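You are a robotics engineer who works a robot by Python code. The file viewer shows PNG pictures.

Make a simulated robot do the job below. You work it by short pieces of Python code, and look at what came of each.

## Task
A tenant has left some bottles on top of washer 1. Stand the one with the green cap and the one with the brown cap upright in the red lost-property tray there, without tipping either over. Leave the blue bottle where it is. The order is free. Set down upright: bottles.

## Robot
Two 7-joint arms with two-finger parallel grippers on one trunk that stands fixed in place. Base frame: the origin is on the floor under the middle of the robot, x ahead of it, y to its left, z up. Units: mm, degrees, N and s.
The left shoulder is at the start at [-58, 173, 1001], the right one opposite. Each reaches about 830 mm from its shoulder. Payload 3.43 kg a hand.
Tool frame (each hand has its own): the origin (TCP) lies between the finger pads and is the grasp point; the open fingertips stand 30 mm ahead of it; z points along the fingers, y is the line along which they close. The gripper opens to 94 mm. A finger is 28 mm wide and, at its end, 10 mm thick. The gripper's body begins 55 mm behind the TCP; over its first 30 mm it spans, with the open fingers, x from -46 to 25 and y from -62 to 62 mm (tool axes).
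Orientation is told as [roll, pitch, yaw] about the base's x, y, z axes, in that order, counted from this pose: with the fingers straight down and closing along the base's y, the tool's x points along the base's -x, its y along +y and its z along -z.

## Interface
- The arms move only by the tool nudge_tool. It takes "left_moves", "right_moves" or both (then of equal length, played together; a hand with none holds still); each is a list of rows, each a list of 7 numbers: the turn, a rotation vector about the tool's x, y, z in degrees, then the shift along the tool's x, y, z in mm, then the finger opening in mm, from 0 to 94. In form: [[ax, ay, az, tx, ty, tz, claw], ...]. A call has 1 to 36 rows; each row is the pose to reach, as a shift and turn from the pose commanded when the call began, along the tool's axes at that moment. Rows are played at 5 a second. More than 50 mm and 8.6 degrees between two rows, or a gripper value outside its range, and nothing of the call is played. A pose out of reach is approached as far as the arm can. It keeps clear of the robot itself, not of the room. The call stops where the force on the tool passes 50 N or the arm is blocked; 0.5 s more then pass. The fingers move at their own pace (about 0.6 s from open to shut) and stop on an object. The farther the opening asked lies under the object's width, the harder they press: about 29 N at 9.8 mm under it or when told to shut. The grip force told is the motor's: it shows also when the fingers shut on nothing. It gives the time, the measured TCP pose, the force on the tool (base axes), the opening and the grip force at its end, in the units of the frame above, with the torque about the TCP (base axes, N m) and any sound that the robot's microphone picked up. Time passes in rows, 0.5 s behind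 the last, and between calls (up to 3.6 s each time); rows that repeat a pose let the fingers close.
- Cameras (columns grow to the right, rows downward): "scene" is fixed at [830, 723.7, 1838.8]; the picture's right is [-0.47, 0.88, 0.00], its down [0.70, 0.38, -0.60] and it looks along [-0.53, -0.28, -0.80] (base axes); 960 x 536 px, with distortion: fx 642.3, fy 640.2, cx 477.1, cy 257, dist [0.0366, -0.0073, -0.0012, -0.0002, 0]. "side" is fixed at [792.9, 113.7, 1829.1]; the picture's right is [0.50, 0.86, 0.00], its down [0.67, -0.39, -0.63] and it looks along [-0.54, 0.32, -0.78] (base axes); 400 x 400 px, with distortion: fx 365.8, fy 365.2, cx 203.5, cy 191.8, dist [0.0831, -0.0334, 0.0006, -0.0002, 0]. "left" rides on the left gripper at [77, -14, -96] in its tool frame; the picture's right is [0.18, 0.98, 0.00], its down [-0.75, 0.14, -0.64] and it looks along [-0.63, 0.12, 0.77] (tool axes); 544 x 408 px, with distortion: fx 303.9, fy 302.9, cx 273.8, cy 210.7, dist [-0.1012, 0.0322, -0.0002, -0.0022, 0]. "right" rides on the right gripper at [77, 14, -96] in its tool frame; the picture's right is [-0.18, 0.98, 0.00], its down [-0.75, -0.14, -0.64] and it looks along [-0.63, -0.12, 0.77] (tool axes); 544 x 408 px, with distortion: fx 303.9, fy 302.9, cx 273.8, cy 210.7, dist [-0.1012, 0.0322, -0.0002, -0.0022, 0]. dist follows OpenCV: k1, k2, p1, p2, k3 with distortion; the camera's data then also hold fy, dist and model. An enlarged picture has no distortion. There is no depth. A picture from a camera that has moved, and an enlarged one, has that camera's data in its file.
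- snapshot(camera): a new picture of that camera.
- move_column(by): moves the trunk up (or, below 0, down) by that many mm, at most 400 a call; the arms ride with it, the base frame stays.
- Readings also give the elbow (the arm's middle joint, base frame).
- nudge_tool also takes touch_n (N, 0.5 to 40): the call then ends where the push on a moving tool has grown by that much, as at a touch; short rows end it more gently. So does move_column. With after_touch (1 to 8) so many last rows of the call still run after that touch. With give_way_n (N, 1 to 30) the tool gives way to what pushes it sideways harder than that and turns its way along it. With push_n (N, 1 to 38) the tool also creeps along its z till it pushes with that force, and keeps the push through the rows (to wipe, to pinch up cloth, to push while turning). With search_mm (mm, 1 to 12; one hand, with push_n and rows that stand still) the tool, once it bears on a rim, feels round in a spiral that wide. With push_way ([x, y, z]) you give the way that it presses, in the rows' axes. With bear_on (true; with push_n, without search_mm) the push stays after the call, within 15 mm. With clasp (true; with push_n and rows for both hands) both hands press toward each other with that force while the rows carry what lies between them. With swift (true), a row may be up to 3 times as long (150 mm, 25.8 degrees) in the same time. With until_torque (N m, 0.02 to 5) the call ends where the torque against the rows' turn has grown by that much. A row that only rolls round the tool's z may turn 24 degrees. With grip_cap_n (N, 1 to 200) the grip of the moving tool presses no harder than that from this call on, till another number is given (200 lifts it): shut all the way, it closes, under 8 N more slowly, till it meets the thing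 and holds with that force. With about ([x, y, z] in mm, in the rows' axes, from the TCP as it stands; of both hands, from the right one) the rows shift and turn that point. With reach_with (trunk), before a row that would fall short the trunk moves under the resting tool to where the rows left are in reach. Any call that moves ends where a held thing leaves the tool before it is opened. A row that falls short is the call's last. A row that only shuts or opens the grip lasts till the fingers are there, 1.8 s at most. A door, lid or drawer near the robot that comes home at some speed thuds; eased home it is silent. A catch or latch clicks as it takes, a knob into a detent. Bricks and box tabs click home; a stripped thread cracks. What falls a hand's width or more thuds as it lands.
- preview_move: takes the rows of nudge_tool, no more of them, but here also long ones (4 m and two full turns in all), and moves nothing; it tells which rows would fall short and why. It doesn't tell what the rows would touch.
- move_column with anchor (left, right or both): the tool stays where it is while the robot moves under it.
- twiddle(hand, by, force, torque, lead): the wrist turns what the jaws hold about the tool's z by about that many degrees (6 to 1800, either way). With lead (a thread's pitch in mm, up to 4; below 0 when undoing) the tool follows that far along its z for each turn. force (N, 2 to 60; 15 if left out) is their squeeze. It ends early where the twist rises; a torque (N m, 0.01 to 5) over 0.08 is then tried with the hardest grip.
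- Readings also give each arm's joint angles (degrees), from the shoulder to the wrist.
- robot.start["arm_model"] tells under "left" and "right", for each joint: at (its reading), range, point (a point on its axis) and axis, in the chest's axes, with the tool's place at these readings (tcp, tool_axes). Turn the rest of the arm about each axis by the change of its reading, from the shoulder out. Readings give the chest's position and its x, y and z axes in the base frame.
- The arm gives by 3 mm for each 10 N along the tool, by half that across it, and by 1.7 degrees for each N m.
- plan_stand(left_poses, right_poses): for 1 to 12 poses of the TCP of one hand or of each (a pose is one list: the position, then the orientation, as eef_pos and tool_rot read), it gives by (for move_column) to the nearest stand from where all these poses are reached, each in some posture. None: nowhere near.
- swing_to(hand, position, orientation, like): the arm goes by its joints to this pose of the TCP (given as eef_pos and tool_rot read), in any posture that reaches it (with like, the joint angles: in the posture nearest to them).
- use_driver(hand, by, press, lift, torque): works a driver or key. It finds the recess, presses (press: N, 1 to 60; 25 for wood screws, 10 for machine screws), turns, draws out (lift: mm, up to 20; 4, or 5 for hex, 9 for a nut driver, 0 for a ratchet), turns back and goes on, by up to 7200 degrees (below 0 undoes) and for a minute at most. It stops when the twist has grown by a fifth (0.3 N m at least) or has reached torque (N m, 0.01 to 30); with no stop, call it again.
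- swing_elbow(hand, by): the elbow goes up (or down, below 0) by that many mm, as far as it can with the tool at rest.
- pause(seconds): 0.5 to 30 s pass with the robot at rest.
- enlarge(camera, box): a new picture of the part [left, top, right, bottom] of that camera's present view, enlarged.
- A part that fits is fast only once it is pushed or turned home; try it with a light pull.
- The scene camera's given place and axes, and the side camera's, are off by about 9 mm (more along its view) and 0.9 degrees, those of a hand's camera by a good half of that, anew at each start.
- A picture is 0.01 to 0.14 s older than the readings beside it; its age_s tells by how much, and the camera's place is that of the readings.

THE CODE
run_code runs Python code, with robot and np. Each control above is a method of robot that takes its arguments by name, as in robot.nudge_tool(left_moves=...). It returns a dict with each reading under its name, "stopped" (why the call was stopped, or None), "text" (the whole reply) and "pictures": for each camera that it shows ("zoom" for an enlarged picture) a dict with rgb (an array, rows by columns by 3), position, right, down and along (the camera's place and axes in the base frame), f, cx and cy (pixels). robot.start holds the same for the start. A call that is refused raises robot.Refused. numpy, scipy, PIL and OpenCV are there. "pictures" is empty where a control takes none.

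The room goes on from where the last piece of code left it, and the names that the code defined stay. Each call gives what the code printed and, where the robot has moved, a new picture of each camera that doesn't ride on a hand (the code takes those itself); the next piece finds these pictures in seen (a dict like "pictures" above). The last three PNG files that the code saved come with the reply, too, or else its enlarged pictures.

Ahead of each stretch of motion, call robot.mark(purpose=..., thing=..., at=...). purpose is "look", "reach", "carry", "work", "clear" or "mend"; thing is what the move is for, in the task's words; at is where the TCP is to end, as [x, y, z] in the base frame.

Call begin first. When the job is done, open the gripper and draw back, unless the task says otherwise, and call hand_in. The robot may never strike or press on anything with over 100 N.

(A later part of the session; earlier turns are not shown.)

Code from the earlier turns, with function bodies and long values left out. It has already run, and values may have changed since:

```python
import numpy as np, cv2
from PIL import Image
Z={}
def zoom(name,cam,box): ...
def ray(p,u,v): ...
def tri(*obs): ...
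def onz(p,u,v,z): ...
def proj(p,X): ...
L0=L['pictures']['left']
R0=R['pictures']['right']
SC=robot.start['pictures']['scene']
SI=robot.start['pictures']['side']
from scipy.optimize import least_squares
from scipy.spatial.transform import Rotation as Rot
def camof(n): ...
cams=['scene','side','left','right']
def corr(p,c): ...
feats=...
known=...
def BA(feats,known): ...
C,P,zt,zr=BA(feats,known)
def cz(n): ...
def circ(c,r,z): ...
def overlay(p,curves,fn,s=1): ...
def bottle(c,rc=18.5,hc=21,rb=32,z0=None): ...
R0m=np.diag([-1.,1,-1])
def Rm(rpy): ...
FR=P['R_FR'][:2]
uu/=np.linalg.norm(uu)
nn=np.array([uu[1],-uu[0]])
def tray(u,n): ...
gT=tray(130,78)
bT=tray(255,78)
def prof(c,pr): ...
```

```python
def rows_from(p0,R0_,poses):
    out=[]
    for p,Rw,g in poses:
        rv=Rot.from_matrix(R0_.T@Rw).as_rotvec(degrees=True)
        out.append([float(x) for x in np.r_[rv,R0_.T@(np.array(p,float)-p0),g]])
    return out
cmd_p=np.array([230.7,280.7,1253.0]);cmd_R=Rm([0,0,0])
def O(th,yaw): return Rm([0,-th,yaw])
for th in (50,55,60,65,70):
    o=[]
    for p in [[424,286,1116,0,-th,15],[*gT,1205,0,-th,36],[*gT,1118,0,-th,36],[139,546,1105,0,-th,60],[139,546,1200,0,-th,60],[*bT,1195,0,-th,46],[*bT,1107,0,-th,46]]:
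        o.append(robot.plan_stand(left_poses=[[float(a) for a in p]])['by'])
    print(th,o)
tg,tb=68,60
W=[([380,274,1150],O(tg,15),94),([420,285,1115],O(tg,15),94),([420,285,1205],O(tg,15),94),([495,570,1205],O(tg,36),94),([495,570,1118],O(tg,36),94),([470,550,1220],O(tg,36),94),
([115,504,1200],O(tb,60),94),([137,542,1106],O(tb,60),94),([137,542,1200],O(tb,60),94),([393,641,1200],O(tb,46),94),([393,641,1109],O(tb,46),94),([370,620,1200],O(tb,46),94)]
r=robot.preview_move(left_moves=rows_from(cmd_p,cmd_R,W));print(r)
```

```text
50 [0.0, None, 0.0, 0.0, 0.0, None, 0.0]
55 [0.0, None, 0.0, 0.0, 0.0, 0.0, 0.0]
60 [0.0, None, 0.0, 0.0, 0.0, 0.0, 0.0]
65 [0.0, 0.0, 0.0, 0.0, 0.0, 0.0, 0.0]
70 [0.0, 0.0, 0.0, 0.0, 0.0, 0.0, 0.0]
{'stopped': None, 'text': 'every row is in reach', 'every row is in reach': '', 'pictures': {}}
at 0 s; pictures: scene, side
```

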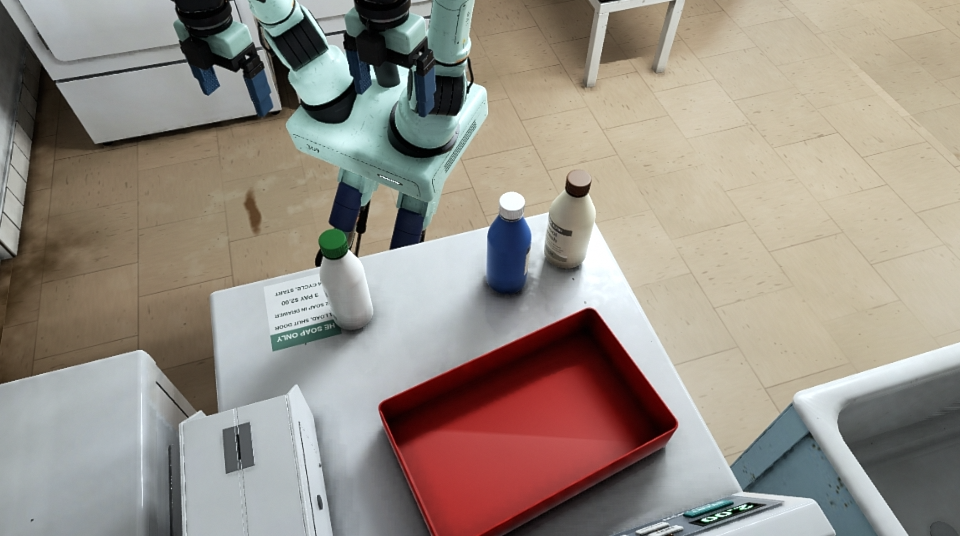

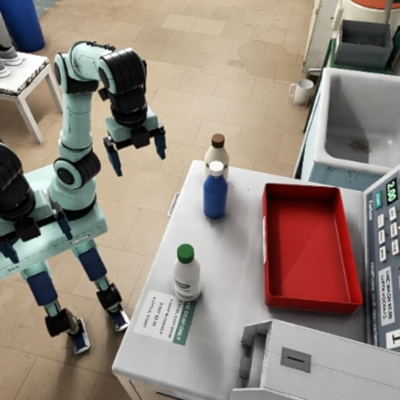

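```python
AM=robot.start['arm_model']['left']
chest_p=np.array(robot.start['chest position']);chest_R=np.array(robot.start['chest axes']).T
def fk(q):
    Rw=chest_R.copy();t=chest_p.copy();pts=[]
    for i in range(7):
        a=np.array(AM['axis'][i]);p=np.array(AM['point'][i])
        pts.append(Rw@p+t)
        Ri=Rot.from_rotvec(a/np.linalg.norm(a)*np.radians(q[i]-AM['at'][i])).as_matrix()
        t=t+Rw@(p-Ri@p);Rw=Rw@Ri
    return Rw@np.array(AM['tcp'])+t,Rw@np.array(AM['tool_axes']).T,np.array(pts)
def ik(q,p,Rt):
    q=np.array(q,float)
    for _ in range(30):
        a,Ra,_p=fk(q);e=np.r_[np.array(p)-a,200*Rot.from_matrix(Rt@Ra.T).as_rotvec()]
        if np.linalg.norm(e)<.1:break
        J=[]
        for i in range(7):
            d=q.copy();d[i]+=.01;b,Rb,_p=fk(d);J.append(np.r_[b-a,200*Rot.from_matrix(Rb@Ra.T).as_rotvec()]/.01)
        J=np.array(J).T;q+=J.T@np.linalg.solve(J@J.T+.02*np.eye(6),e)
    return q,np.linalg.norm(e)
from scipy.interpolate import BSpline
def path(ctrl,step=42,rstep=7.5,ease=(2.0,2.0)):
    """ctrl rows: x,y,z,tilt,yaw,grip ; clamped B-spline (rounded corners), eased at both ends"""
    c=np.array(ctrl,float);n=len(c);k=min(2,n-1)
    t=np.r_[np.zeros(k),np.linspace(0,1,n-k+1),np.ones(k)]
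    D=BSpline(t,c,k)(np.linspace(0,1,800))
    ds=np.maximum(np.linalg.norm(np.diff(D[:,:3],axis=0),axis=1)/step,np.linalg.norm(np.diff(D[:,3:5],axis=0),axis=1)/rstep)
    s=np.r_[0,np.cumsum(ds)]
    N=int(np.ceil(s[-1]))
    while True:
        i=np.arange(N)+.5;v=np.minimum(1,np.minimum(i/ease[0] if ease[0] else 1,(N-i)/ease[1] if ease[1] else 1))*np.ones(N)
        if v.sum()>=s[-1]:break
        N+=1
    ss=np.cumsum(v)/v.sum()*s[-1]
    return np.stack([np.interp(ss,s,D[:,j]) for j in range(6)],1)
def poses_of(A): return [(a[:3],O(a[3],a[4]),a[5]) for a in A]
def bdist(X,c,rb):
    zs=np.linspace(zt,c[2],60);rs=np.interp(c[2]-zs,[0,26,72,300],[19.3,19.3,rb,rb])
    rho=np.linalg.norm(X[:,:2]-c[:2],axis=1)
    return np.sqrt(np.maximum(rho[:,None]-rs,0)**2+(X[:,2:3]-zs)**2).min(1)
def spheres(q):
    p,Rt,J=fk(q);S=[]
    for a,b,r in((J[1],J[3],55),(J[3],J[5],58),(J[5],p-120*Rt[:,2],52)):
        for s in np.linspace(0,1,10):S.append([*(a+(b-a)*s),r])
    n=len(S)
    S.append([*(p+Rt@[85,-15,-106]),33])
    for x in(-46,25):
        for y in np.linspace(-62,62,9):
            for z in(-55,-85,-115):S.append([*(p+Rt@[x,y,z]),4])
    return np.array(S),n
def sim(A,q,obs,show=True):
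    for a in A:
        q,e=ik(q,a[:3],O(a[3],a[4]));S,n=spheres(q)
        d={k:bdist(S[:,:3],c,rb)-S[:,3] for k,(c,rb) in obs.items()}
        if show:print(a.round(0),q.round(0),round(e,1),{k:(int(v[:n].min()),int(v[n:].min())) for k,v in d.items()})
    return q
np.set_printoptions(suppress=True,linewidth=200)
tg,tb=68,60
def tcp_for(c,z,th,yaw,off=6): return np.r_[c[0],c[1],z]-off*O(th,yaw)[:,2]
G=tcp_for(P['green'],P['green'][2]-7,tg,14)
pre=G-62*O(tg,14)[:,2]+[0,0,8]
A1=path([[*cmd_p,0,0,94],[315,268,1200,48,10,94],[*pre,tg,14,94]])
obs={'blue':(P['blue'],35),'green':(P['green'],32.5)}
q=sim(A1,AM['at'],obs)
A2=path([[*pre,tg,14,94],[*G,tg,14,60]],step=25);q=sim(A2,q,obs)
GT=tcp_for(gT,P['green'][2]-7+3,tg,33)
A3=path([[*G,tg,14,0],[*(G+[0,0,100]),tg,14,0],[*(GT+[-30,-130,100]),tg,25,0],[*(GT+[0,0,100]),tg,33,0],[*(GT+[0,0,80]),tg,33,0],[*(GT+[0,0,12]),tg,33,0]]);q=sim(A3,q,{'blue':obs['blue']})
```

```text
[ 234.  280. 1251.    2.    0.   94.] [ 33. -12.  35.  70. -14. 110.  -5.] 0.0 {'blue': (256, 217), 'green': (254, 222)}
[ 243.  279. 1245.    7.    1.   94.] [ 32. -15.  33.  74. -12. 103.  -5.] 0.0 {'blue': (252, 211), 'green': (249, 218)}
[ 255.  277. 1237.   14.    3.   94.] [ 32. -18.  30.  80. -10.  93.  -5.] 0.0 {'blue': (245, 202), 'green': (242, 212)}
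[ 267.  276. 1229.   20.    4.   94.] [ 31. -22.  28.  86.  -8.  83.  -4.] 0.0 {'blue': (238, 193), 'green': (233, 206)}
[ 280.  274. 1220.   27.    6.   94.] [ 30. -25.  26.  93.  -7.  72.  -3.] 0.0 {'blue': (229, 184), 'green': (222, 198)}
[ 292.  273. 1210.   34.    7.   94.] [ 30. -27.  25.  99.  -6.  61.  -2.] 0.0 {'blue': (220, 175), 'green': (209, 189)}
[ 306.  272. 1200.   41.    8.   94.] [ 30. -30.  25. 106.  -6.  50.  -1.] 0.0 {'blue': (210, 166), 'green': (195, 178)}
[ 319.  271. 1189.   48.   10.   94.] [ 31. -31.  25. 112.  -7.  38.   1.] 0.0 {'blue': (200, 158), 'green': (179, 165)}
[ 333.  270. 1177.   54.   11.   94.] [ 33. -32.  27. 118.  -8.  25.   4.] 0.0 {'blue': (191, 152), 'green': (160, 145)}
[ 347.  270. 1163.   61.   13.   94.] [ 39. -32.  31. 124.  -9.  11.   8.] 0.1 {'blue': (182, 148), 'green': (140, 124)}
[ 359.  271. 1151.   66.   14.   94.] [ 46. -32.  36. 128.  -9.  -0.  10.] 0.1 {'blue': (176, 147), 'green': (124, 108)}
[ 363.  271. 1146.   68.   14.   94.] [ 49. -32.  38. 129.  -9.  -4.  10.] 0.0 {'blue': (175, 147), 'green': (118, 102)}
[ 368.  272. 1144.   68.   14.   91.] [ 50. -32.  39. 129.  -9.  -5.  10.] 0.0 {'blue': (173, 147), 'green': (113, 97)}
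[ 382.  275. 1136.   68.   14.   83.] [ 54. -29.  43. 128.  -8.  -7.  10.] 0.0 {'blue': (169, 147), 'green': (96, 82)}
[ 400.  280. 1126.   68.   14.   71.] [ 61. -27.  49. 126.  -7.  -9.   9.] 0.0 {'blue': (165, 147), 'green': (75, 61)}
[ 414.  284. 1118.   68.   14.   63.] [ 67. -25.  54. 124.  -6. -10.   9.] 0.0 {'blue': (164, 146), 'green': (58, 47)}
[ 419.  285. 1115.   68.   14.   60.] [ 69. -24.  56. 124.  -6. -11.   8.] 0.0 {'blue': (164, 146), 'green': (53, 42)}
[ 419.  285. 1125.   68.   14.    0.] [ 67. -24.  55. 122.  -6.  -9.   8.] 0.0 {'blue': (166, 148)}
[ 420.  289. 1155.   68.   14.    0.] [ 63. -25.  50. 118.  -8.  -3.   9.] 0.0 {'blue': (172, 153)}
[ 425.  305. 1191.   68.   15.    0.] [ 60. -24.  47. 111.  -9.   4.   8.] 0.0 {'blue': (177, 158)}
[ 434.  337. 1213.   68.   18.    0.] [ 62. -21.  47. 104.  -9.   9.   8.] 0.0 {'blue': (172, 155)}
[ 446.  375. 1217.   68.   20.    0.] [ 68. -17.  50.  98. -11.  10.   8.] 0.1 {'blue': (158, 142)}
[ 457.  414. 1217.   68.   23.    0.] [ 77. -13.  57.  93. -14.  12.   9.] 0.0 {'blue': (146, 123)}
[ 467.  453. 1218.   68.   26.    0.] [ 93.  -8.  71.  86. -20.  14.  14.] 0.0 {'blue': (139, 110)}
[ 477.  492. 1218.   68.   28.    0.] [134.  -6. 111.  79. -23.  16.  15.] 0.0 {'blue': (133, 103)}
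[ 486.  532. 1218.   68.   31.    0.] [158. -11. 126.  70.  -2.  18.  -3.] 0.0 {'blue': (125, 104)}
[ 495.  570. 1211.   68.   33.    0.] [173. -16. 135.  62.  10.  21. -11.] 0.0 {'blue': (109, 111)}
[ 495.  571. 1170.   68.   33.    0.] [175. -16. 138.  69.  12.  13. -13.] 0.1 {'blue': (80, 102)}
[ 495.  571. 1140.   68.   33.    0.] [179. -16. 142.  74.  14.   7. -16.] 0.1 {'blue': (58, 97)}
[ 495.  571. 1130.   68.   33.    0.] [180. -16. 144.  75.  14.   6. -18.] 0.0 {'blue': (50, 93)}
at 0 s; pictures: none, as the robot has not moved
```

```python
def go(A,**kw):
    global cmd_p,cmd_R,last
    rows=rows_from(cmd_p,cmd_R,poses_of(A))
    pv=robot.preview_move(left_moves=rows)
    if 'every row is in reach' not in pv['text']:
        print('NOT MOVED:',pv['text']);return None
    r=robot.nudge_tool(left_moves=rows,**kw);last=r
    print(r['text'])
    if r['stopped'] is None: cmd_p=np.array(A[-1][:3],float);cmd_R=O(A[-1][3],A[-1][4])
    else: cmd_p=np.array(r['left_eef_pos'],float);cmd_R=Rm(r['left_tool_rot'])
    return r
robot.mark(purpose='reach',thing='bottle with the green cap',at=[float(x) for x in G.round(1)])
r=go(A1)
p=robot.snapshot(camera='left')['pictures']['left'];Z['L1']=p
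overlay(cz('L1'),prof(P['green'],[(0,19),(20,19.3),(72,32.5),(200,32.5)]),'o1.png',2)
```

```text
t: 3.0
left_eef_pos: [364.2, 271.4, 1146.2]
left_tool_rot: [-0.2, -67.9, 14.3]
left_ft_force: [0.2, -0.5, -0.1]
left_wrist_torque: [-0.01, -0.04, 0.02]
left_finger_gap: 93.9
left_finger_force: 0.0
left_joint angles: [48.7, -32.2, 38.2, 129.4, -9.4, -4.2, 11.2]
left_elbow: [-95.9, 153.2, 1325.0]
right_eef_pos: [295.4, 30.7, 1199.9]
right_tool_rot: [0.0, 0.0, -0.1]
right_ft_force: [0.1, 0.6, -0.2]
right_wrist_torque: [-0.01, -0.01, 0.02]
right_finger_gap: 94.2
right_finger_force: 0.0
right_joint angles: [-56.9, 24.1, -11.7, 59.0, -15.7, 105.4, 41.2]
right_elbow: [82.5, -143.5, 1291.6]
left joints allow a turn about the tool's z of: [130.0, -250.0]
trunk travel left (down, up): [-278.0, 57.0]
chest position: [-88.8, 0.1, 1004.9]
chest axes: [[0.9895, 0.0, -0.1445], [0.0, 1.0, 0.0], [0.1445, 0.0, 0.9895]]
at 3 s; pictures: scene, side, o1.png
```

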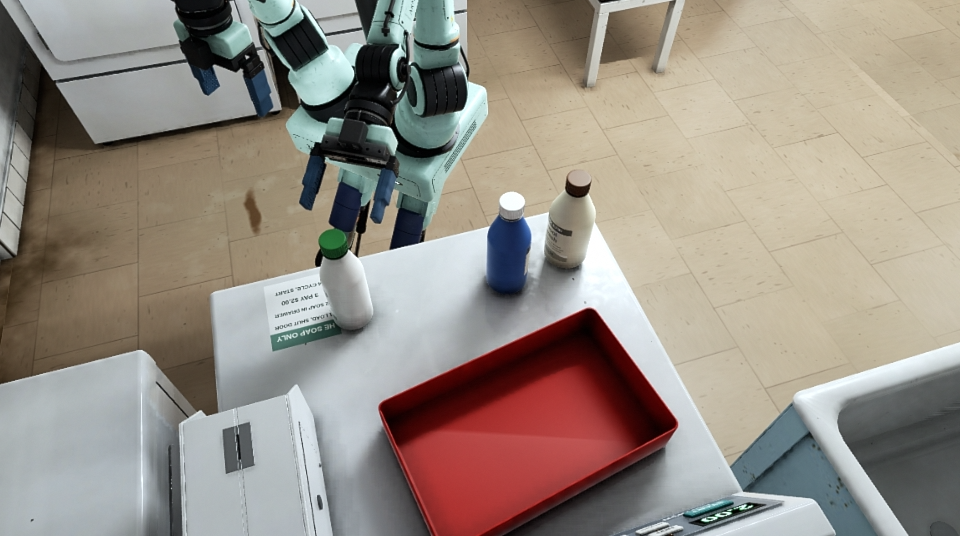

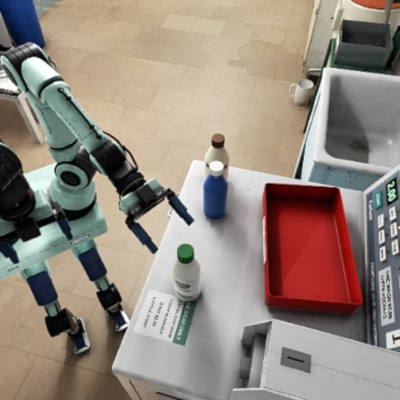

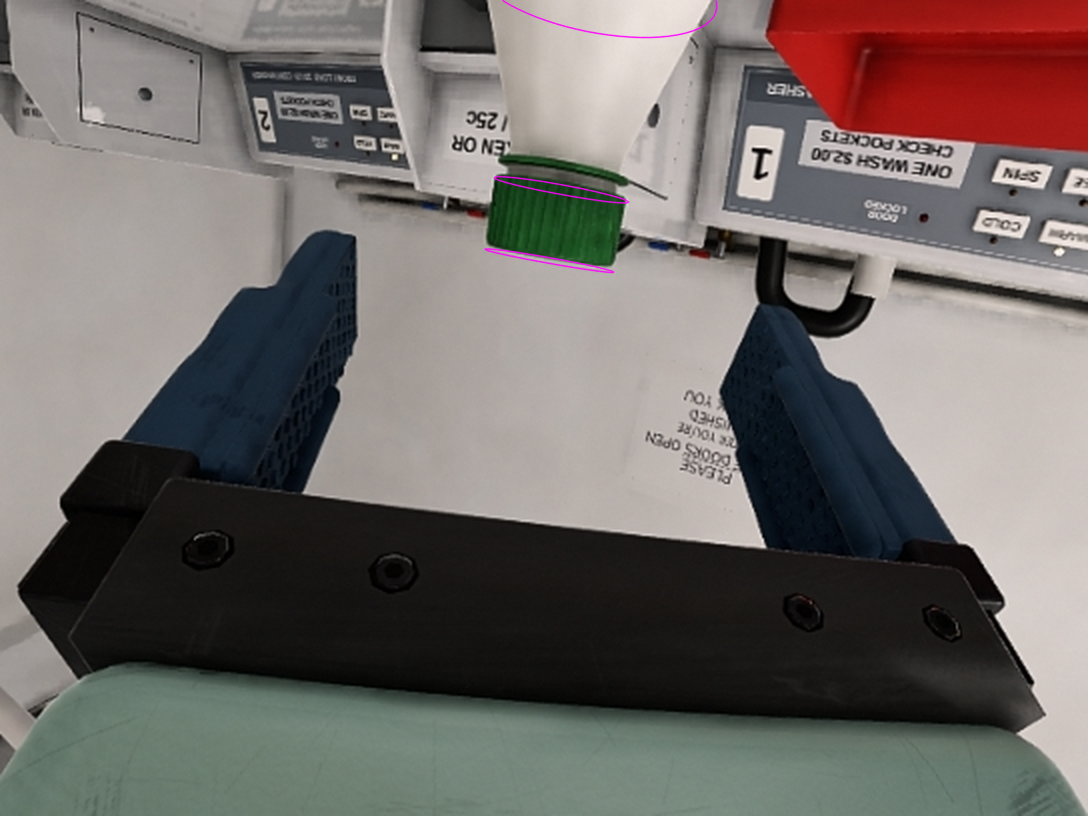

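```python
G=tcp_for(P['green'],P['green'][2]-7.5,tg,14)
A2=path([[*pre,tg,14,94],[*G,tg,14,58]],step=25)
A2=np.vstack([A2,[*G,tg,14,50],[*G,tg,14,42],[*G,tg,14,34],[*G,tg,14,0]])
r=go(A2)
p=robot.snapshot(camera='left')['pictures']['left'];Z['L2']=p
overlay(cz('L2'),prof(P['green'],[(0,19),(20,19.3),(72,32.5)]),'o1.png',2)
zoom('sc_g2','scene',[280,190,410,345]);zoom('si_g2','side',[130,205,240,315]);
```

```text
t: 5.6
left_eef_pos: [419.5, 285.8, 1116.5]
left_tool_rot: [-0.1, -67.9, 14.3]
left_ft_force: [0.1, 0.6, 1.2]
left_mean force: [-0.11, 0.52, -0.04]
left_wrist_torque: [-0.04, 0.0, -0.02]
left_finger_gap: 37.3
left_finger_force: 28.9
left_joint angles: [69.6, -24.3, 56.6, 123.4, -6.2, -10.7, 8.6]
left_elbow: [-22.5, 166.3, 1323.4]
right_eef_pos: [295.4, 30.7, 1199.9]
right_tool_rot: [0.0, 0.0, -0.1]
right_ft_force: [-0.1, 1.0, -0.1]
right_mean force: [-0.08, -0.27, 0.16]
right_wrist_torque: [-0.01, 0.0, 0.0]
right_finger_gap: 94.2
right_finger_force: 0.0
right_joint angles: [-56.9, 24.1, -11.7, 59.0, -15.7, 105.4, 41.2]
right_elbow: [82.5, -143.5, 1291.6]
left joints allow a turn about the tool's z of: [280.0, -240.0]
trunk travel left (down, up): [-278.0, 57.0]
chest position: [-88.7, 0.1, 1004.9]
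chest axes: [[0.9895, 0.0, -0.1445], [0.0, 1.0, 0.0], [0.1445, 0.0, 0.9895]]
sc_g2 (538, 960, 3) {'position': array([ 830. ,  723.7, 1838.8]), 'right': array([-0.4723,  0.8815,  0.    ]), 'down': array([ 0.7046,  0.3775, -0.6008]), 'along': array([-0.5296, -0.2837, -0.7994]), 'f': 2223.2, 'cx': 935.8, 'cy': 232.2, 'age_s': 0.129}
si_g2 (400, 400, 3) {'position': array([ 792.9,  113.7, 1829.1]), 'right': array([0.5018, 0.865 , 0.    ]), 'down': array([ 0.6718, -0.3897, -0.6299]), 'along': array([-0.5449,  0.3161, -0.7766]), 'f': 1333.3, 'cx': 266.8, 'cy': -46.8, 'age_s': 0.107}
at 6 s; pictures: scene, side, o1.png, sc_g2.png, si_g2.png
```

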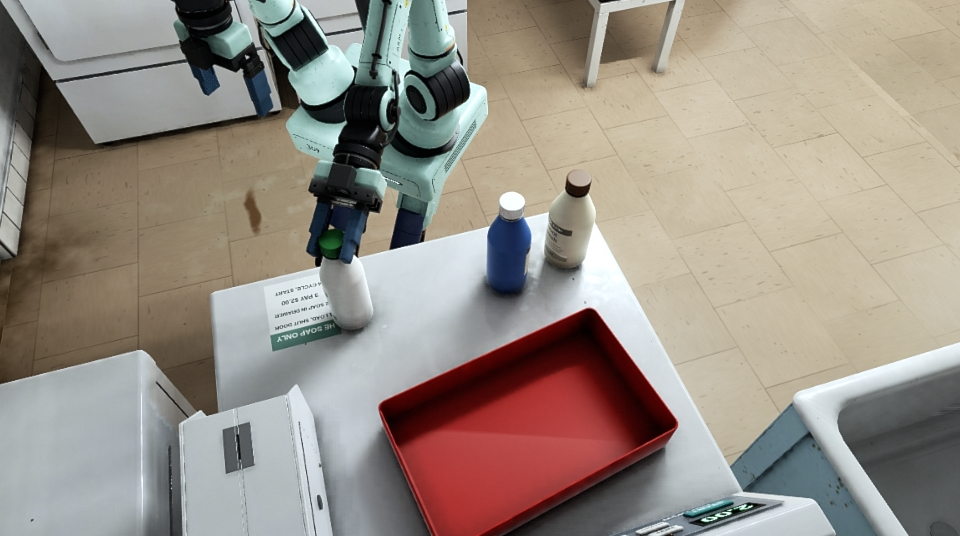

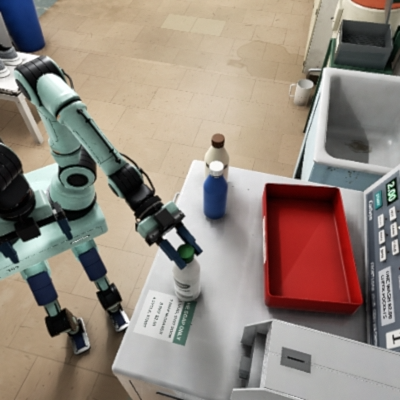

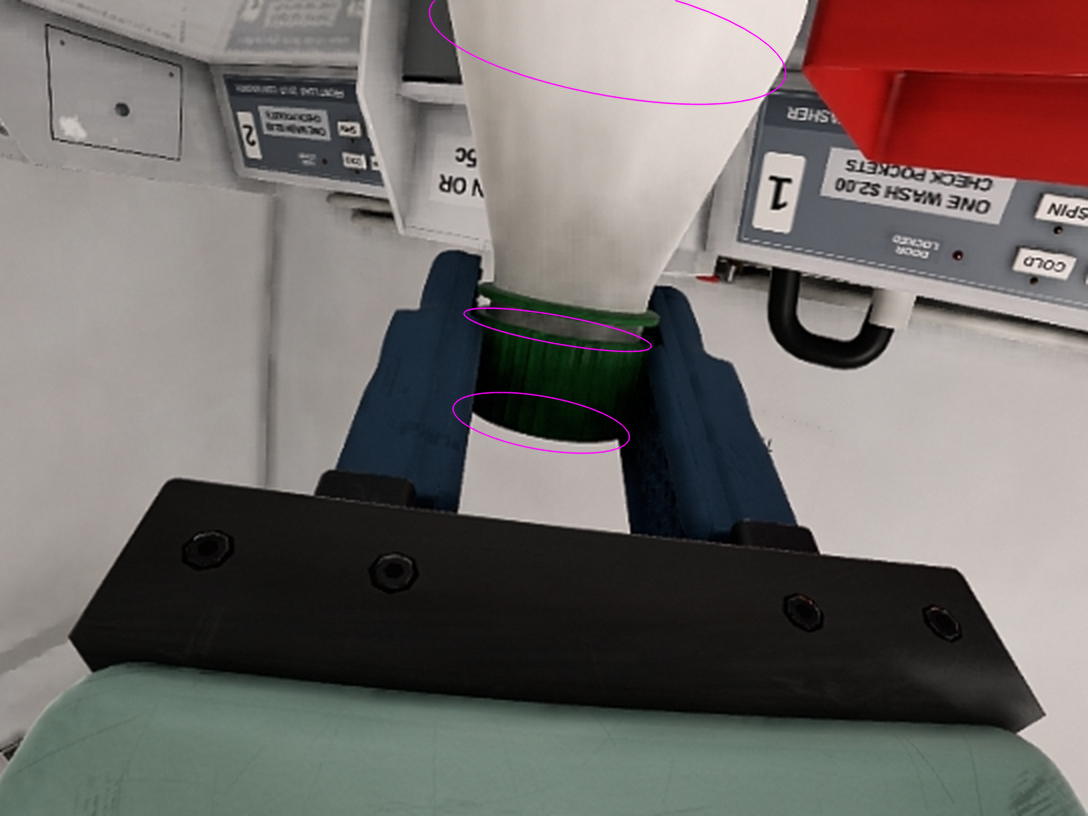

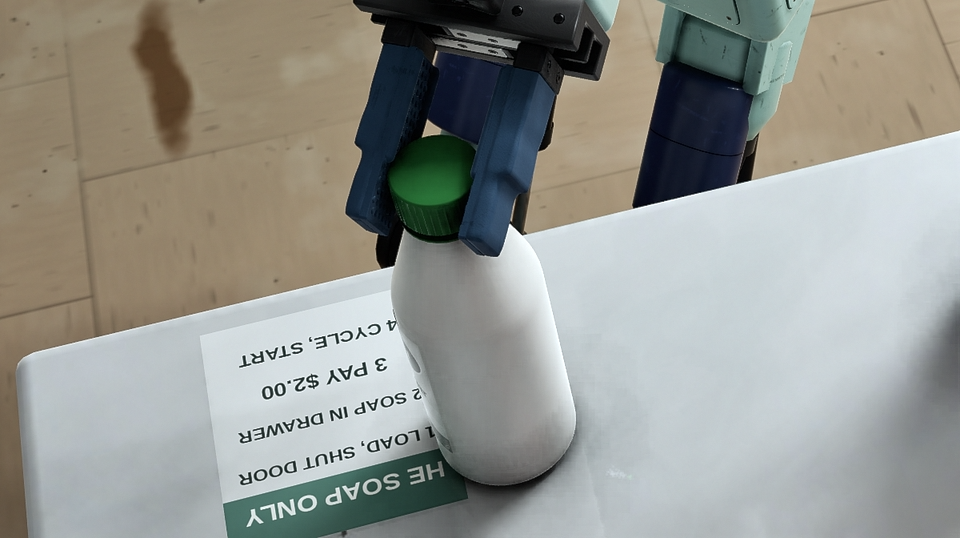

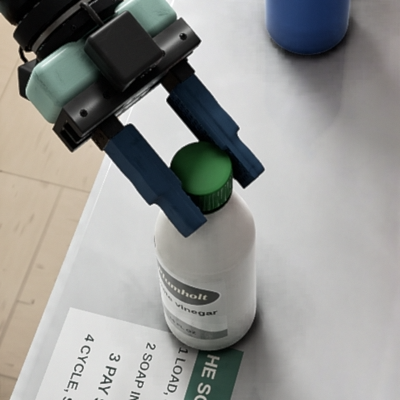

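```python
gT=tray(115,80);bT=tray(245,80)
GT=tcp_for(gT,P['green'][2]-7.5+3,tg,32)
robot.mark(purpose='carry',thing='bottle with the green cap',at=[float(x) for x in GT.round(1)])
G1=G+[0,0,40]
A3=path([[*G1,tg,14,0],[*(G+[10,30,100]),tg,16,0],[*(GT+[-30,-120,97]),tg,25,0],[*(GT+[0,0,97]),tg,32,0],[*(GT+[0,0,75]),tg,32,0],[*(GT+[0,0,14]),tg,32,0]],step=36)
for a in A3:
    c=a[:3]+6*O(a[3],a[4])[:,2];print(a.round(0),'u,n,bottom-rim',((c[:2]-FR)@uu).round(),((c[:2]-FR)@nn).round(),(a[2]-G[2]+zt-zr).round())
print(robot.preview_move(left_moves=rows_from(cmd_p,cmd_R,poses_of(A3)))['text'])
r=go(path([[*G,tg,14,0],[*G1,tg,14,0]],step=25))
p=robot.snapshot(camera='left')['pictures']['left'];Z['L3']=p
overlay(cz('L3'),prof(P['green']+[0,0,40],[(0,19),(20,19.3),(72,32.5)]),'o1.png',2)
zoom('sc_g3','scene',[280,180,410,345]);overlay(cz('sc_g3'),prof(P['green']+[0,0,40],[(0,19),(199,32.5)]),'sc_g3.png')
zoom('si_g3','side',[130,205,240,315]);overlay(cz('si_g3'),prof(P['green']+[0,0,40],[(0,19),(199,32.5)]),'si_g3.png',2)
```

```text
[ 420.  289. 1162.   68.   14.    0.] u,n,bottom-rim 30.0 -198.0 -22.0
[ 426.  304. 1184.   68.   15.    0.] u,n,bottom-rim 34.0 -182.0 -1.0
[ 435.  331. 1204.   68.   17.    0.] u,n,bottom-rim 41.0 -154.0 20.0
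[ 448.  363. 1214.   68.   19.    0.] u,n,bottom-rim 50.0 -120.0 29.0
[ 460.  397. 1215.   68.   22.    0.] u,n,bottom-rim 59.0 -86.0 30.0
[ 472.  430. 1215.   68.   24.    0.] u,n,bottom-rim 68.0 -51.0 30.0
[ 483.  464. 1215.   68.   26.    0.] u,n,bottom-rim 79.0 -17.0 30.0
[ 492.  499. 1215.   68.   28.    0.] u,n,bottom-rim 91.0 17.0 30.0
[ 501.  533. 1214.   68.   30.    0.] u,n,bottom-rim 104.0 50.0 29.0
[ 509.  564. 1203.   68.   32.    0.] u,n,bottom-rim 115.0 80.0 19.0
[ 509.  564. 1167.   68.   32.    0.] u,n,bottom-rim 115.0 80.0 -17.0
[ 509.  564. 1141.   68.   32.    0.] u,n,bottom-rim 115.0 80.0 -44.0
[ 509.  564. 1132.   68.   32.    0.] u,n,bottom-rim 115.0 80.0 -53.0
every row is in reach
t: 6.9
left_eef_pos: [420.8, 284.2, 1154.4]
left_tool_rot: [0.1, -68.0, 13.8]
left_ft_force: [-0.6, 0.7, -5.6]
left_wrist_torque: [-0.01, 0.01, 0.01]
left_finger_gap: 37.3
left_finger_force: 28.7
left_joint angles: [62.9, -25.3, 51.0, 118.5, -7.1, -3.1, 8.9]
left_elbow: [-38.7, 163.2, 1324.4]
right_eef_pos: [295.8, 30.9, 1199.8]
right_tool_rot: [0.0, 0.0, -0.1]
right_ft_force: [0.5, 0.4, 0.3]
right_wrist_torque: [0.0, -0.01, 0.02]
right_finger_gap: 94.2
right_finger_force: 0.2
right_joint angles: [-56.9, 24.1, -11.7, 59.0, -15.7, 105.4, 41.2]
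right_elbow: [82.6, -145.2, 1293.4]
left joints allow a turn about the tool's z of: [290.0, -250.0]
trunk travel left (down, up): [-278.0, 57.0]
chest position: [-88.5, 0.3, 1005.0]
chest axes: [[0.9895, 0.0, -0.1448], [0.0, 1.0, -0.0002], [0.1448, 0.0002, 0.9895]]
sc_g3 (538, 960, 3) {'position': array([ 830. ,  723.7, 1838.8]), 'right': array([-0.4723,  0.8815,  0.    ]), 'down': array([ 0.7046,  0.3775, -0.6008]), 'along': array([-0.5296, -0.2837, -0.7994]), 'f': 2088.7, 'cx': 908.2, 'cy': 250.7, 'age_s': 0.111}
si_g3 (400, 400, 3) {'position': array([ 792.9,  113.7, 1829.1]), 'right': array([0.5018, 0.865 , 0.    ]), 'down': array([ 0.6718, -0.3897, -0.6299]), 'along': array([-0.5449,  0.3161, -0.7766]), 'f': 1333.3, 'cx': 266.8, 'cy': -46.8, 'age_s': 0.089}
at 7 s; pictures: scene, side, o1.png, sc_g3.png, si_g3.png
```

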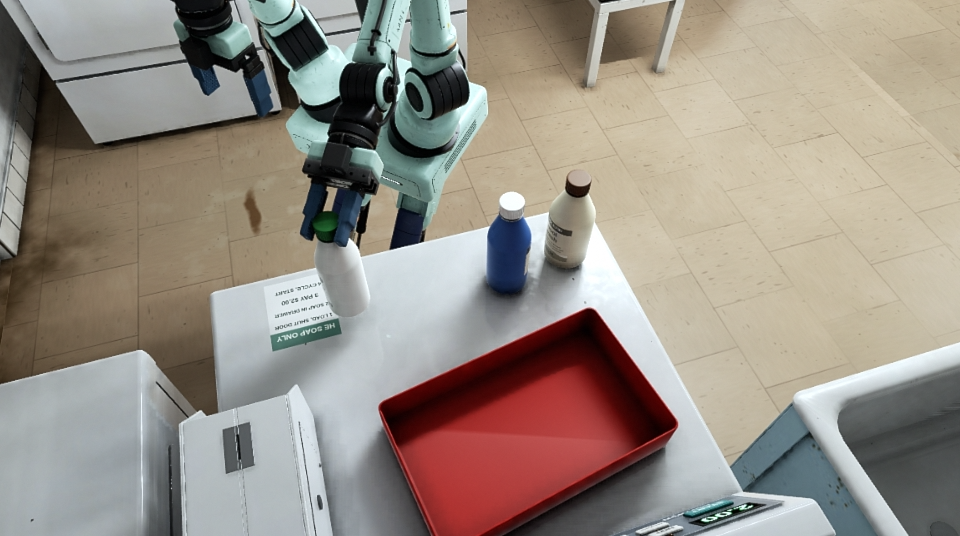

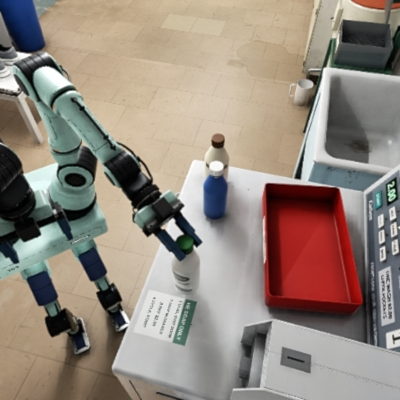

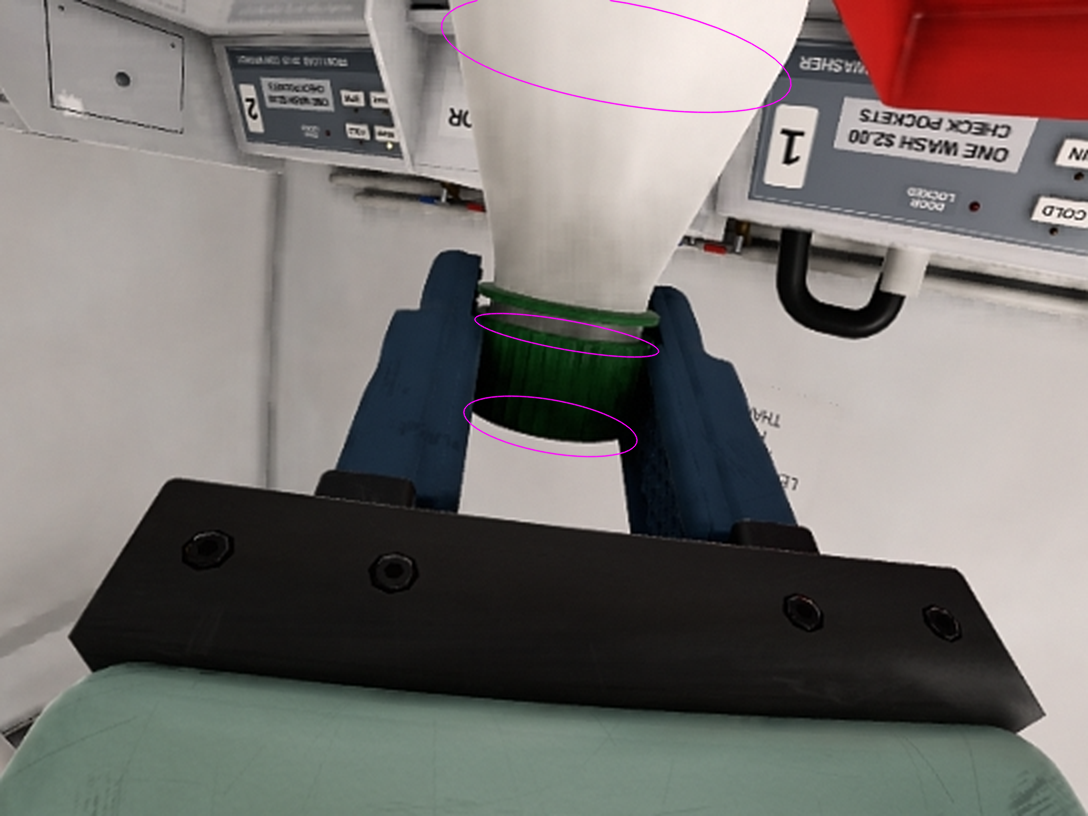

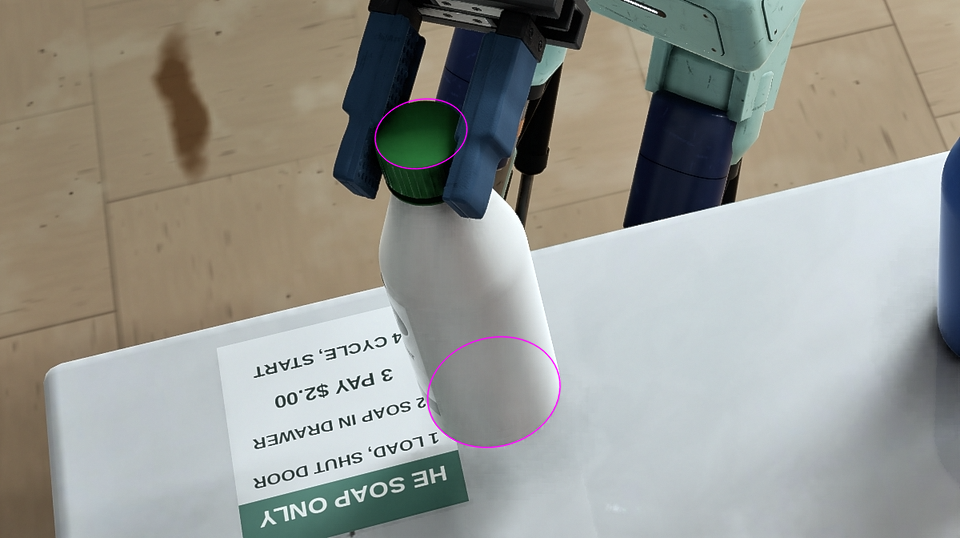

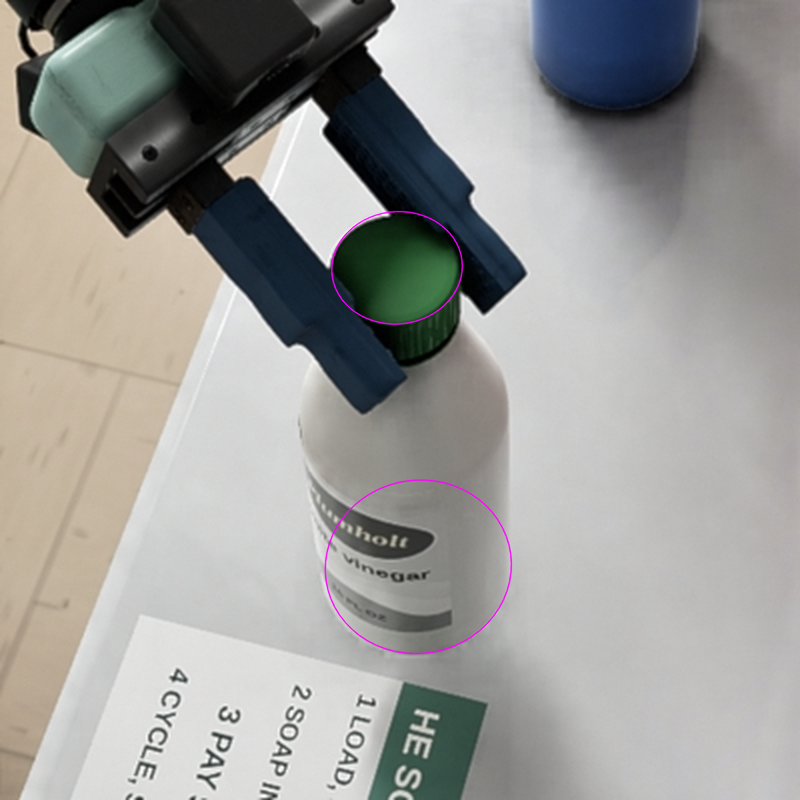

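```python
r=go(A3)
def held_top(r,dz): 
    p=np.array(r['left_eef_pos']);return p+6*Rm(r['left_tool_rot'])[:,2]+[0,0,dz]
c=held_top(r,5.7);print(c)
p=robot.snapshot(camera='left')['pictures']['left'];Z['L4']=p
overlay(cz('L4'),prof(c,[(0,19),(20,19.3),(72,32.5)]),'o1.png',2)
zoom('sc_g4','scene',[360,280,600,520]);overlay(cz('sc_g4'),prof(c,[(0,19),(199,32.5)]),'sc_g4.png')
zoom('si_g4','side',[220,170,370,320]);overlay(cz('si_g4'),prof(c,[(0,19),(199,32.5)]),'si_g4.png',2)
```

```text
t: 10.8
left_eef_pos: [508.0, 563.3, 1132.2]
left_tool_rot: [0.0, -68.1, 31.7]
left_ft_force: [-0.8, 0.7, -4.7]
left_wrist_torque: [0.0, 0.02, -0.04]
left_finger_gap: 37.3
left_finger_force: 28.7
left_joint angles: [51.7, 17.2, 35.1, 73.2, -76.0, 16.4, 53.6]
left_elbow: [69.2, 357.4, 1237.1]
right_eef_pos: [295.8, 31.1, 1199.8]
right_tool_rot: [0.0, 0.0, -0.1]
right_ft_force: [-0.2, 0.3, 0.4]
right_wrist_torque: [-0.02, -0.02, -0.01]
right_finger_gap: 94.2
right_finger_force: 0.0
right_joint angles: [-56.9, 24.1, -11.7, 59.0, -15.7, 105.4, 41.2]
right_elbow: [82.6, -145.2, 1293.4]
left joints allow a turn about the tool's z of: [230.0, -230.0]
trunk travel left (down, up): [-278.0, 57.0]
chest position: [-88.5, 0.4, 1004.9]
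chest axes: [[0.9894, 0.0, -0.1449], [0.0, 1.0, -0.0003], [0.1449, 0.0003, 0.9894]]
[ 512.73648036  566.22530989 1135.6620733 ]
sc_g4 (538, 960, 3) {'position': array([ 830. ,  723.7, 1838.8]), 'right': array([-0.4723,  0.8815,  0.    ]), 'down': array([ 0.7046,  0.3775, -0.6008]), 'along': array([-0.5296, -0.2837, -0.7994]), 'f': 1441.1, 'cx': 473.4, 'cy': -51.9, 'age_s': 0.083}
si_g4 (400, 400, 3) {'position': array([ 792.9,  113.7, 1829.1]), 'right': array([0.5018, 0.865 , 0.    ]), 'down': array([ 0.6718, -0.3897, -0.6299]), 'along': array([-0.5449,  0.3161, -0.7766]), 'f': 982.3, 'cx': -42.3, 'cy': 58.5, 'age_s': 0.128}
at 11 s; pictures: scene, side, o1.png, sc_g4.png, si_g4.png
```

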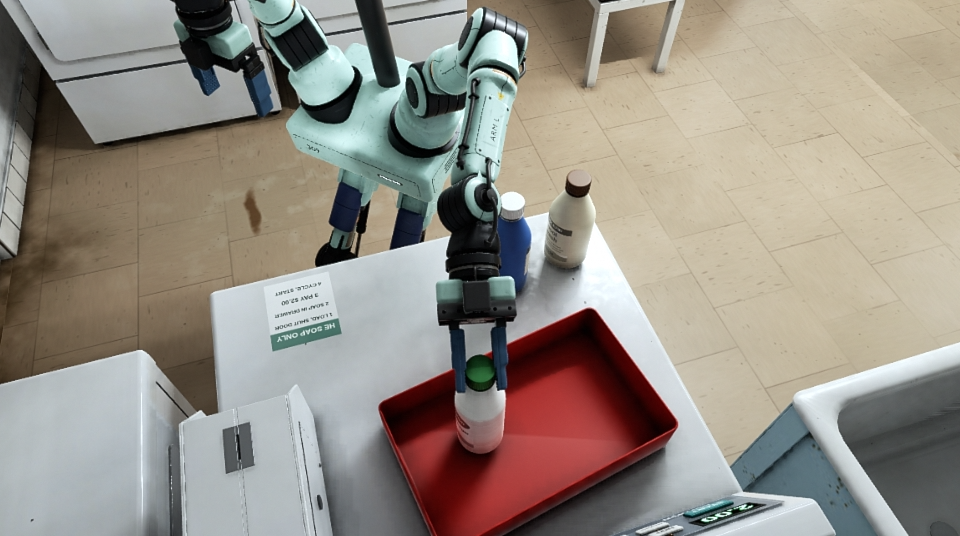

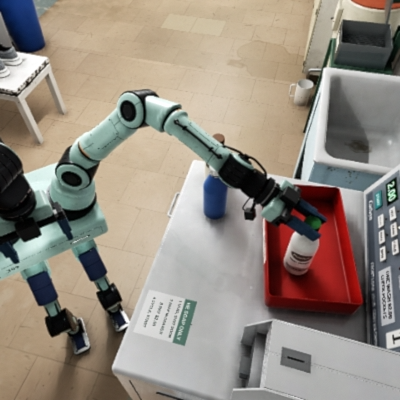

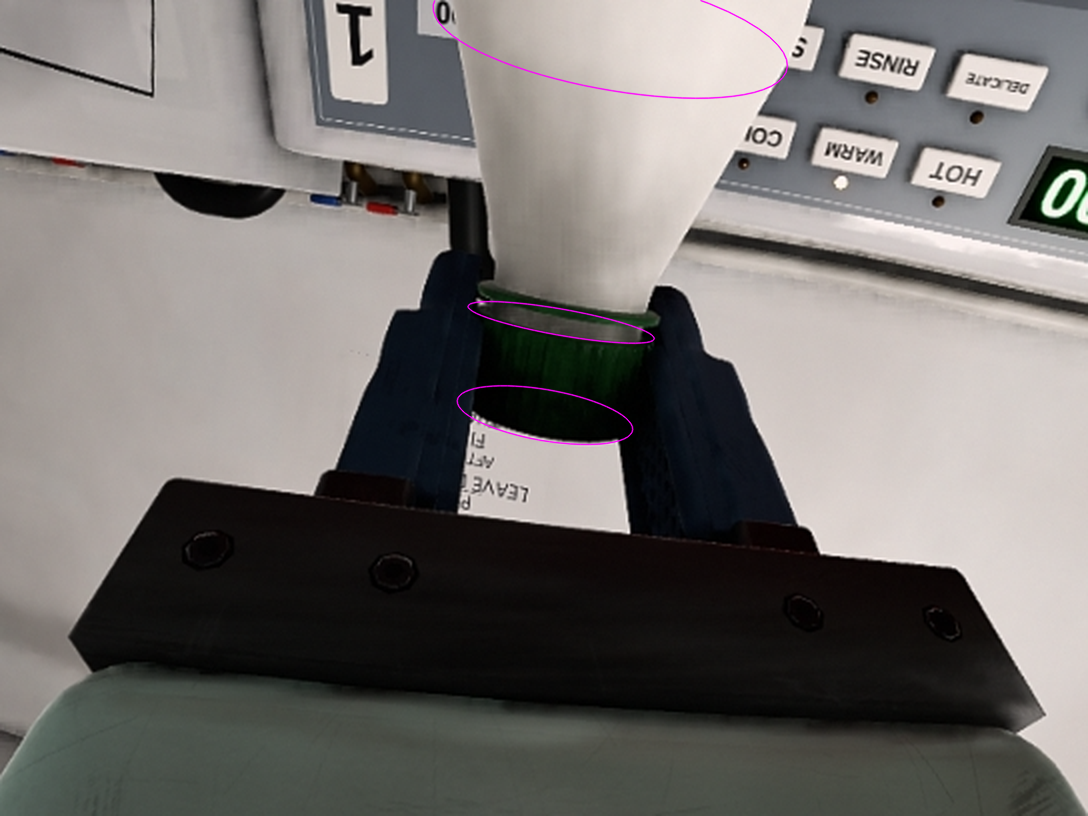

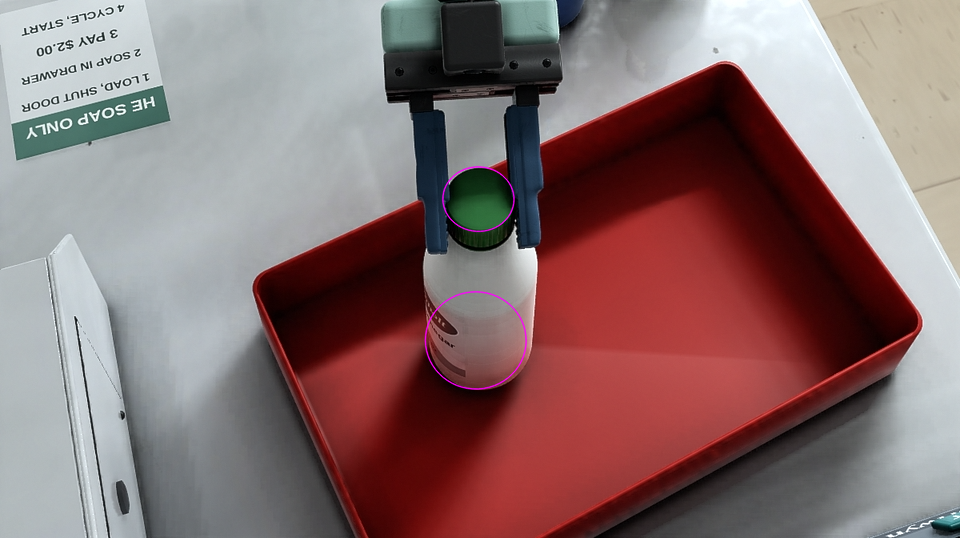

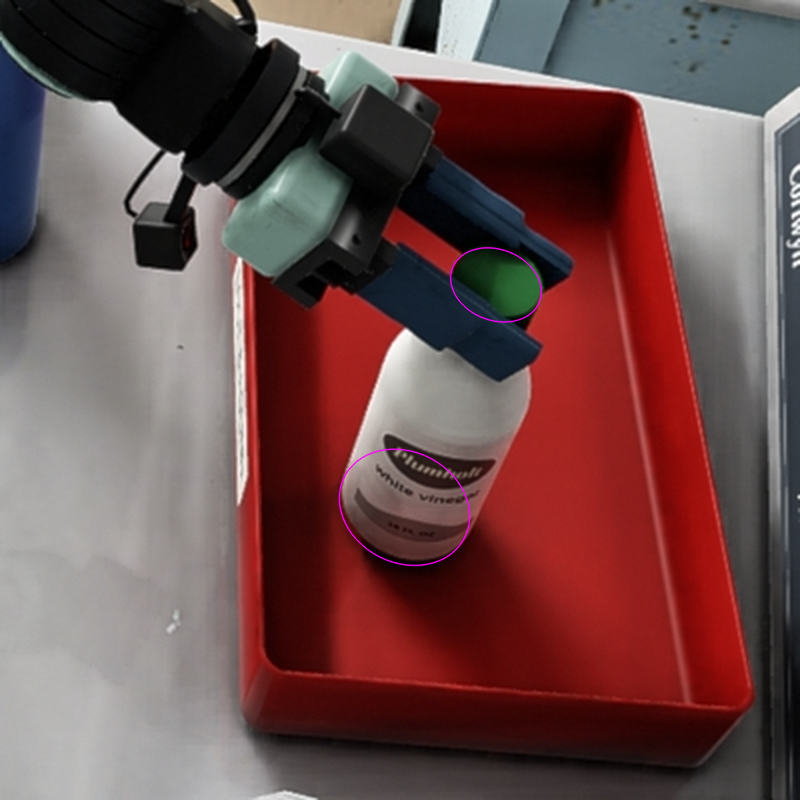

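```python
A4=np.array([[*(cmd_p-[0,0,d]),tg,32,0] for d in (4,8,10.5,12.5,14,15.5,17,18.5,20)])
r=go(A4,touch_n=3.5)
```

```text
t: 12.7
left_eef_pos: [509.4, 563.9, 1119.6]
left_tool_rot: [0.1, -68.1, 31.8]
left_ft_force: [-0.1, 0.0, -1.3]
left_wrist_torque: [-0.01, 0.01, 0.02]
left_finger_gap: 37.3
left_finger_force: 28.3
left_joint angles: [49.9, 17.3, 32.1, 74.9, -81.3, 14.9, 59.9]
left_elbow: [72.2, 351.5, 1234.5]
right_eef_pos: [295.5, 30.9, 1199.8]
right_tool_rot: [0.0, 0.0, -0.1]
right_ft_force: [-0.1, -1.1, 0.1]
right_wrist_torque: [0.01, 0.02, -0.02]
right_finger_gap: 94.2
right_finger_force: 0.1
right_joint angles: [-56.9, 24.1, -11.7, 59.0, -15.7, 105.4, 41.2]
right_elbow: [79.5, -143.8, 1293.2]
left joints allow a turn about the tool's z of: [230.0, -240.0]
trunk travel left (down, up): [-278.0, 57.0]
chest position: [-88.7, 0.3, 1004.8]
chest axes: [[0.9895, 0.0, -0.1447], [0.0, 1.0, -0.0002], [0.1447, 0.0002, 0.9895]]
stopped in row 7 (left hand): the force on the tool changed by as much as was asked; the commanded pose now lies on the row's line, as far along as the tool got
at 13 s; pictures: scene, side
```

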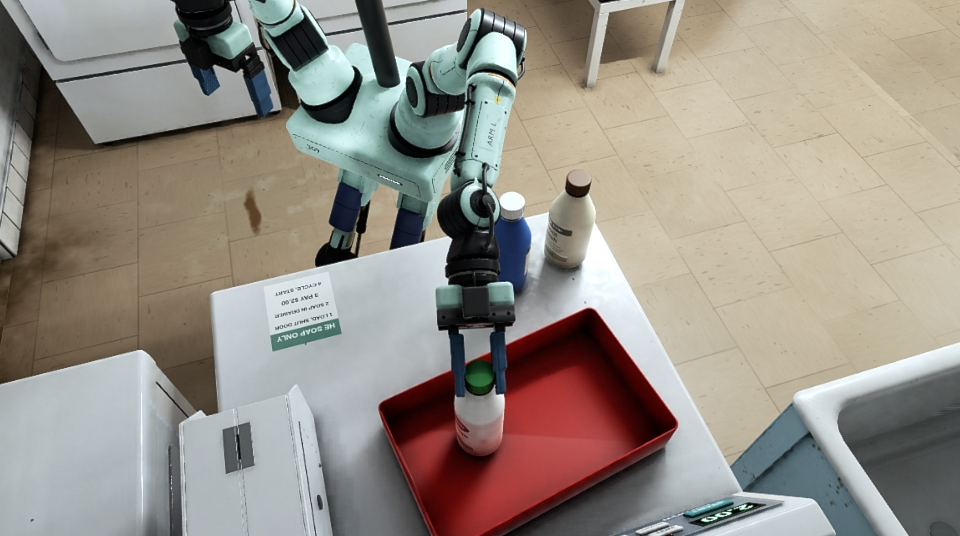

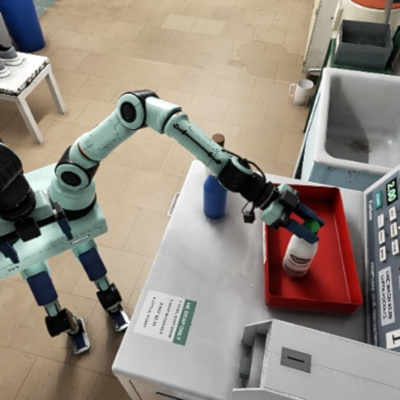

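```python
cmd_p=np.array([GT[0],GT[1],1119.6]);cmd_R=O(tg,32)
green_now=held_top(r,5.7);print(green_now)
tb,yb=60,57
B=tcp_for(P['brown'],P['brown'][2]-5.5,tb,yb,off=7)
preB=B-62*O(tb,yb)[:,2]+[0,0,14]
S=cmd_p.copy()
A5=path([[*S,tg,32,72],[*(S+[-30,-19,55]),tg,32,94],[*(S+[-130,-62,105]),65,37,94],[200,485,1228,tb,52,94],[*(preB+[5,-8,62]),tb,yb,94],[*preB,tb,yb,94]],step=42)
A5=np.vstack([[*S,tg,32,44],[*S,tg,32,58],[*S,tg,32,72],A5])
obs={'blue':(P['blue'],35),'green':(green_now,32.5),'brown':(P['brown'],36.5)}
q=sim(A5,r['left_joint angles'],obs)
print(robot.preview_move(left_moves=rows_from(cmd_p,cmd_R,poses_of(np.vstack([A5,[*B,tb,yb,60]]))))['text'])
```

```text
[ 514.12584204  566.84246773 1123.06207671]
[ 509.  564. 1120.   68.   32.   44.] [ 50.  17.  32.  75. -81.  15.  60.] 0.0 {'blue': (36, 102), 'green': (54, 43), 'brown': (114, 209)}
[ 509.  564. 1120.   68.   32.   58.] [ 50.  17.  32.  75. -81.  15.  60.] 0.0 {'blue': (36, 102), 'green': (54, 43), 'brown': (114, 209)}
[ 509.  564. 1120.   68.   32.   72.] [ 50.  17.  32.  75. -81.  15.  60.] 0.0 {'blue': (36, 102), 'green': (54, 43), 'brown': (114, 209)}
[ 504.  561. 1128.   68.   32.   75.] [ 51.  16.  33.  75. -78.  16.  57.] 0.0 {'blue': (43, 99), 'green': (63, 48), 'brown': (119, 206)}
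[ 487.  551. 1152.   68.   32.   84.] [ 54.  11.  36.  78. -71.  16.  52.] 0.1 {'blue': (64, 92), 'green': (91, 73), 'brown': (134, 200)}
[ 460.  537. 1180.   67.   33.   92.] [ 59.   4.  39.  82. -59.  16.  44.] 0.0 {'blue': (90, 70), 'green': (132, 112), 'brown': (157, 188)}
[ 427.  523. 1200.   66.   35.   94.] [ 63.  -4.  38.  87. -43.  16.  33.] 0.0 {'blue': (98, 56), 'green': (173, 153), 'brown': (178, 173)}
[ 390.  510. 1214.   65.   37.   94.] [ 61. -12.  31.  93. -29.  16.  24.] 0.0 {'blue': (101, 52), 'green': (213, 192), 'brown': (180, 160)}
[ 351.  502. 1222.   64.   40.   94.] [ 57. -19.  25.  98. -23.  18.  20.] 0.1 {'blue': (105, 57), 'green': (249, 227), 'brown': (172, 150)}
[ 310.  496. 1226.   63.   43.   94.] [ 54. -25.  20. 103. -20.  20.  19.] 0.0 {'blue': (112, 69), 'green': (284, 258), 'brown': (165, 137)}
[ 269.  492. 1227.   62.   46.   94.] [ 52. -30.  15. 107. -19.  22.  18.] 0.0 {'blue': (121, 87), 'green': (317, 288), 'brown': (161, 127)}
[ 228.  488. 1226.   61.   49.   94.] [ 51. -36.  11. 111. -18.  24.  17.] 0.0 {'blue': (134, 109), 'green': (350, 316), 'brown': (160, 125)}
[ 187.  486. 1224.   60.   53.   94.] [ 50. -41.   7. 115. -18.  26.  16.] 0.0 {'blue': (151, 125), 'green': (383, 344), 'brown': (162, 131)}
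[ 146.  487. 1218.   60.   55.   94.] [ 49. -46.   2. 119. -18.  27.  14.] 0.0 {'blue': (168, 133), 'green': (413, 371), 'brown': (164, 139)}
[ 116.  490. 1191.   60.   57.   94.] [ 48. -48.  -2. 126. -19.  23.  13.] 0.0 {'blue': (168, 129), 'green': (429, 383), 'brown': (150, 129)}
[ 108.  494. 1162.   60.   57.   94.] [ 49. -48.  -4. 131. -20.  17.  13.] 0.0 {'blue': (157, 118), 'green': (428, 380), 'brown': (131, 113)}
[ 107.  496. 1152.   60.   57.   94.] [ 49. -48.  -5. 133. -20.  15.  13.] 0.0 {'blue': (153, 115), 'green': (427, 378), 'brown': (125, 107)}
every row is in reach
at 13 s; pictures: scene, side
```

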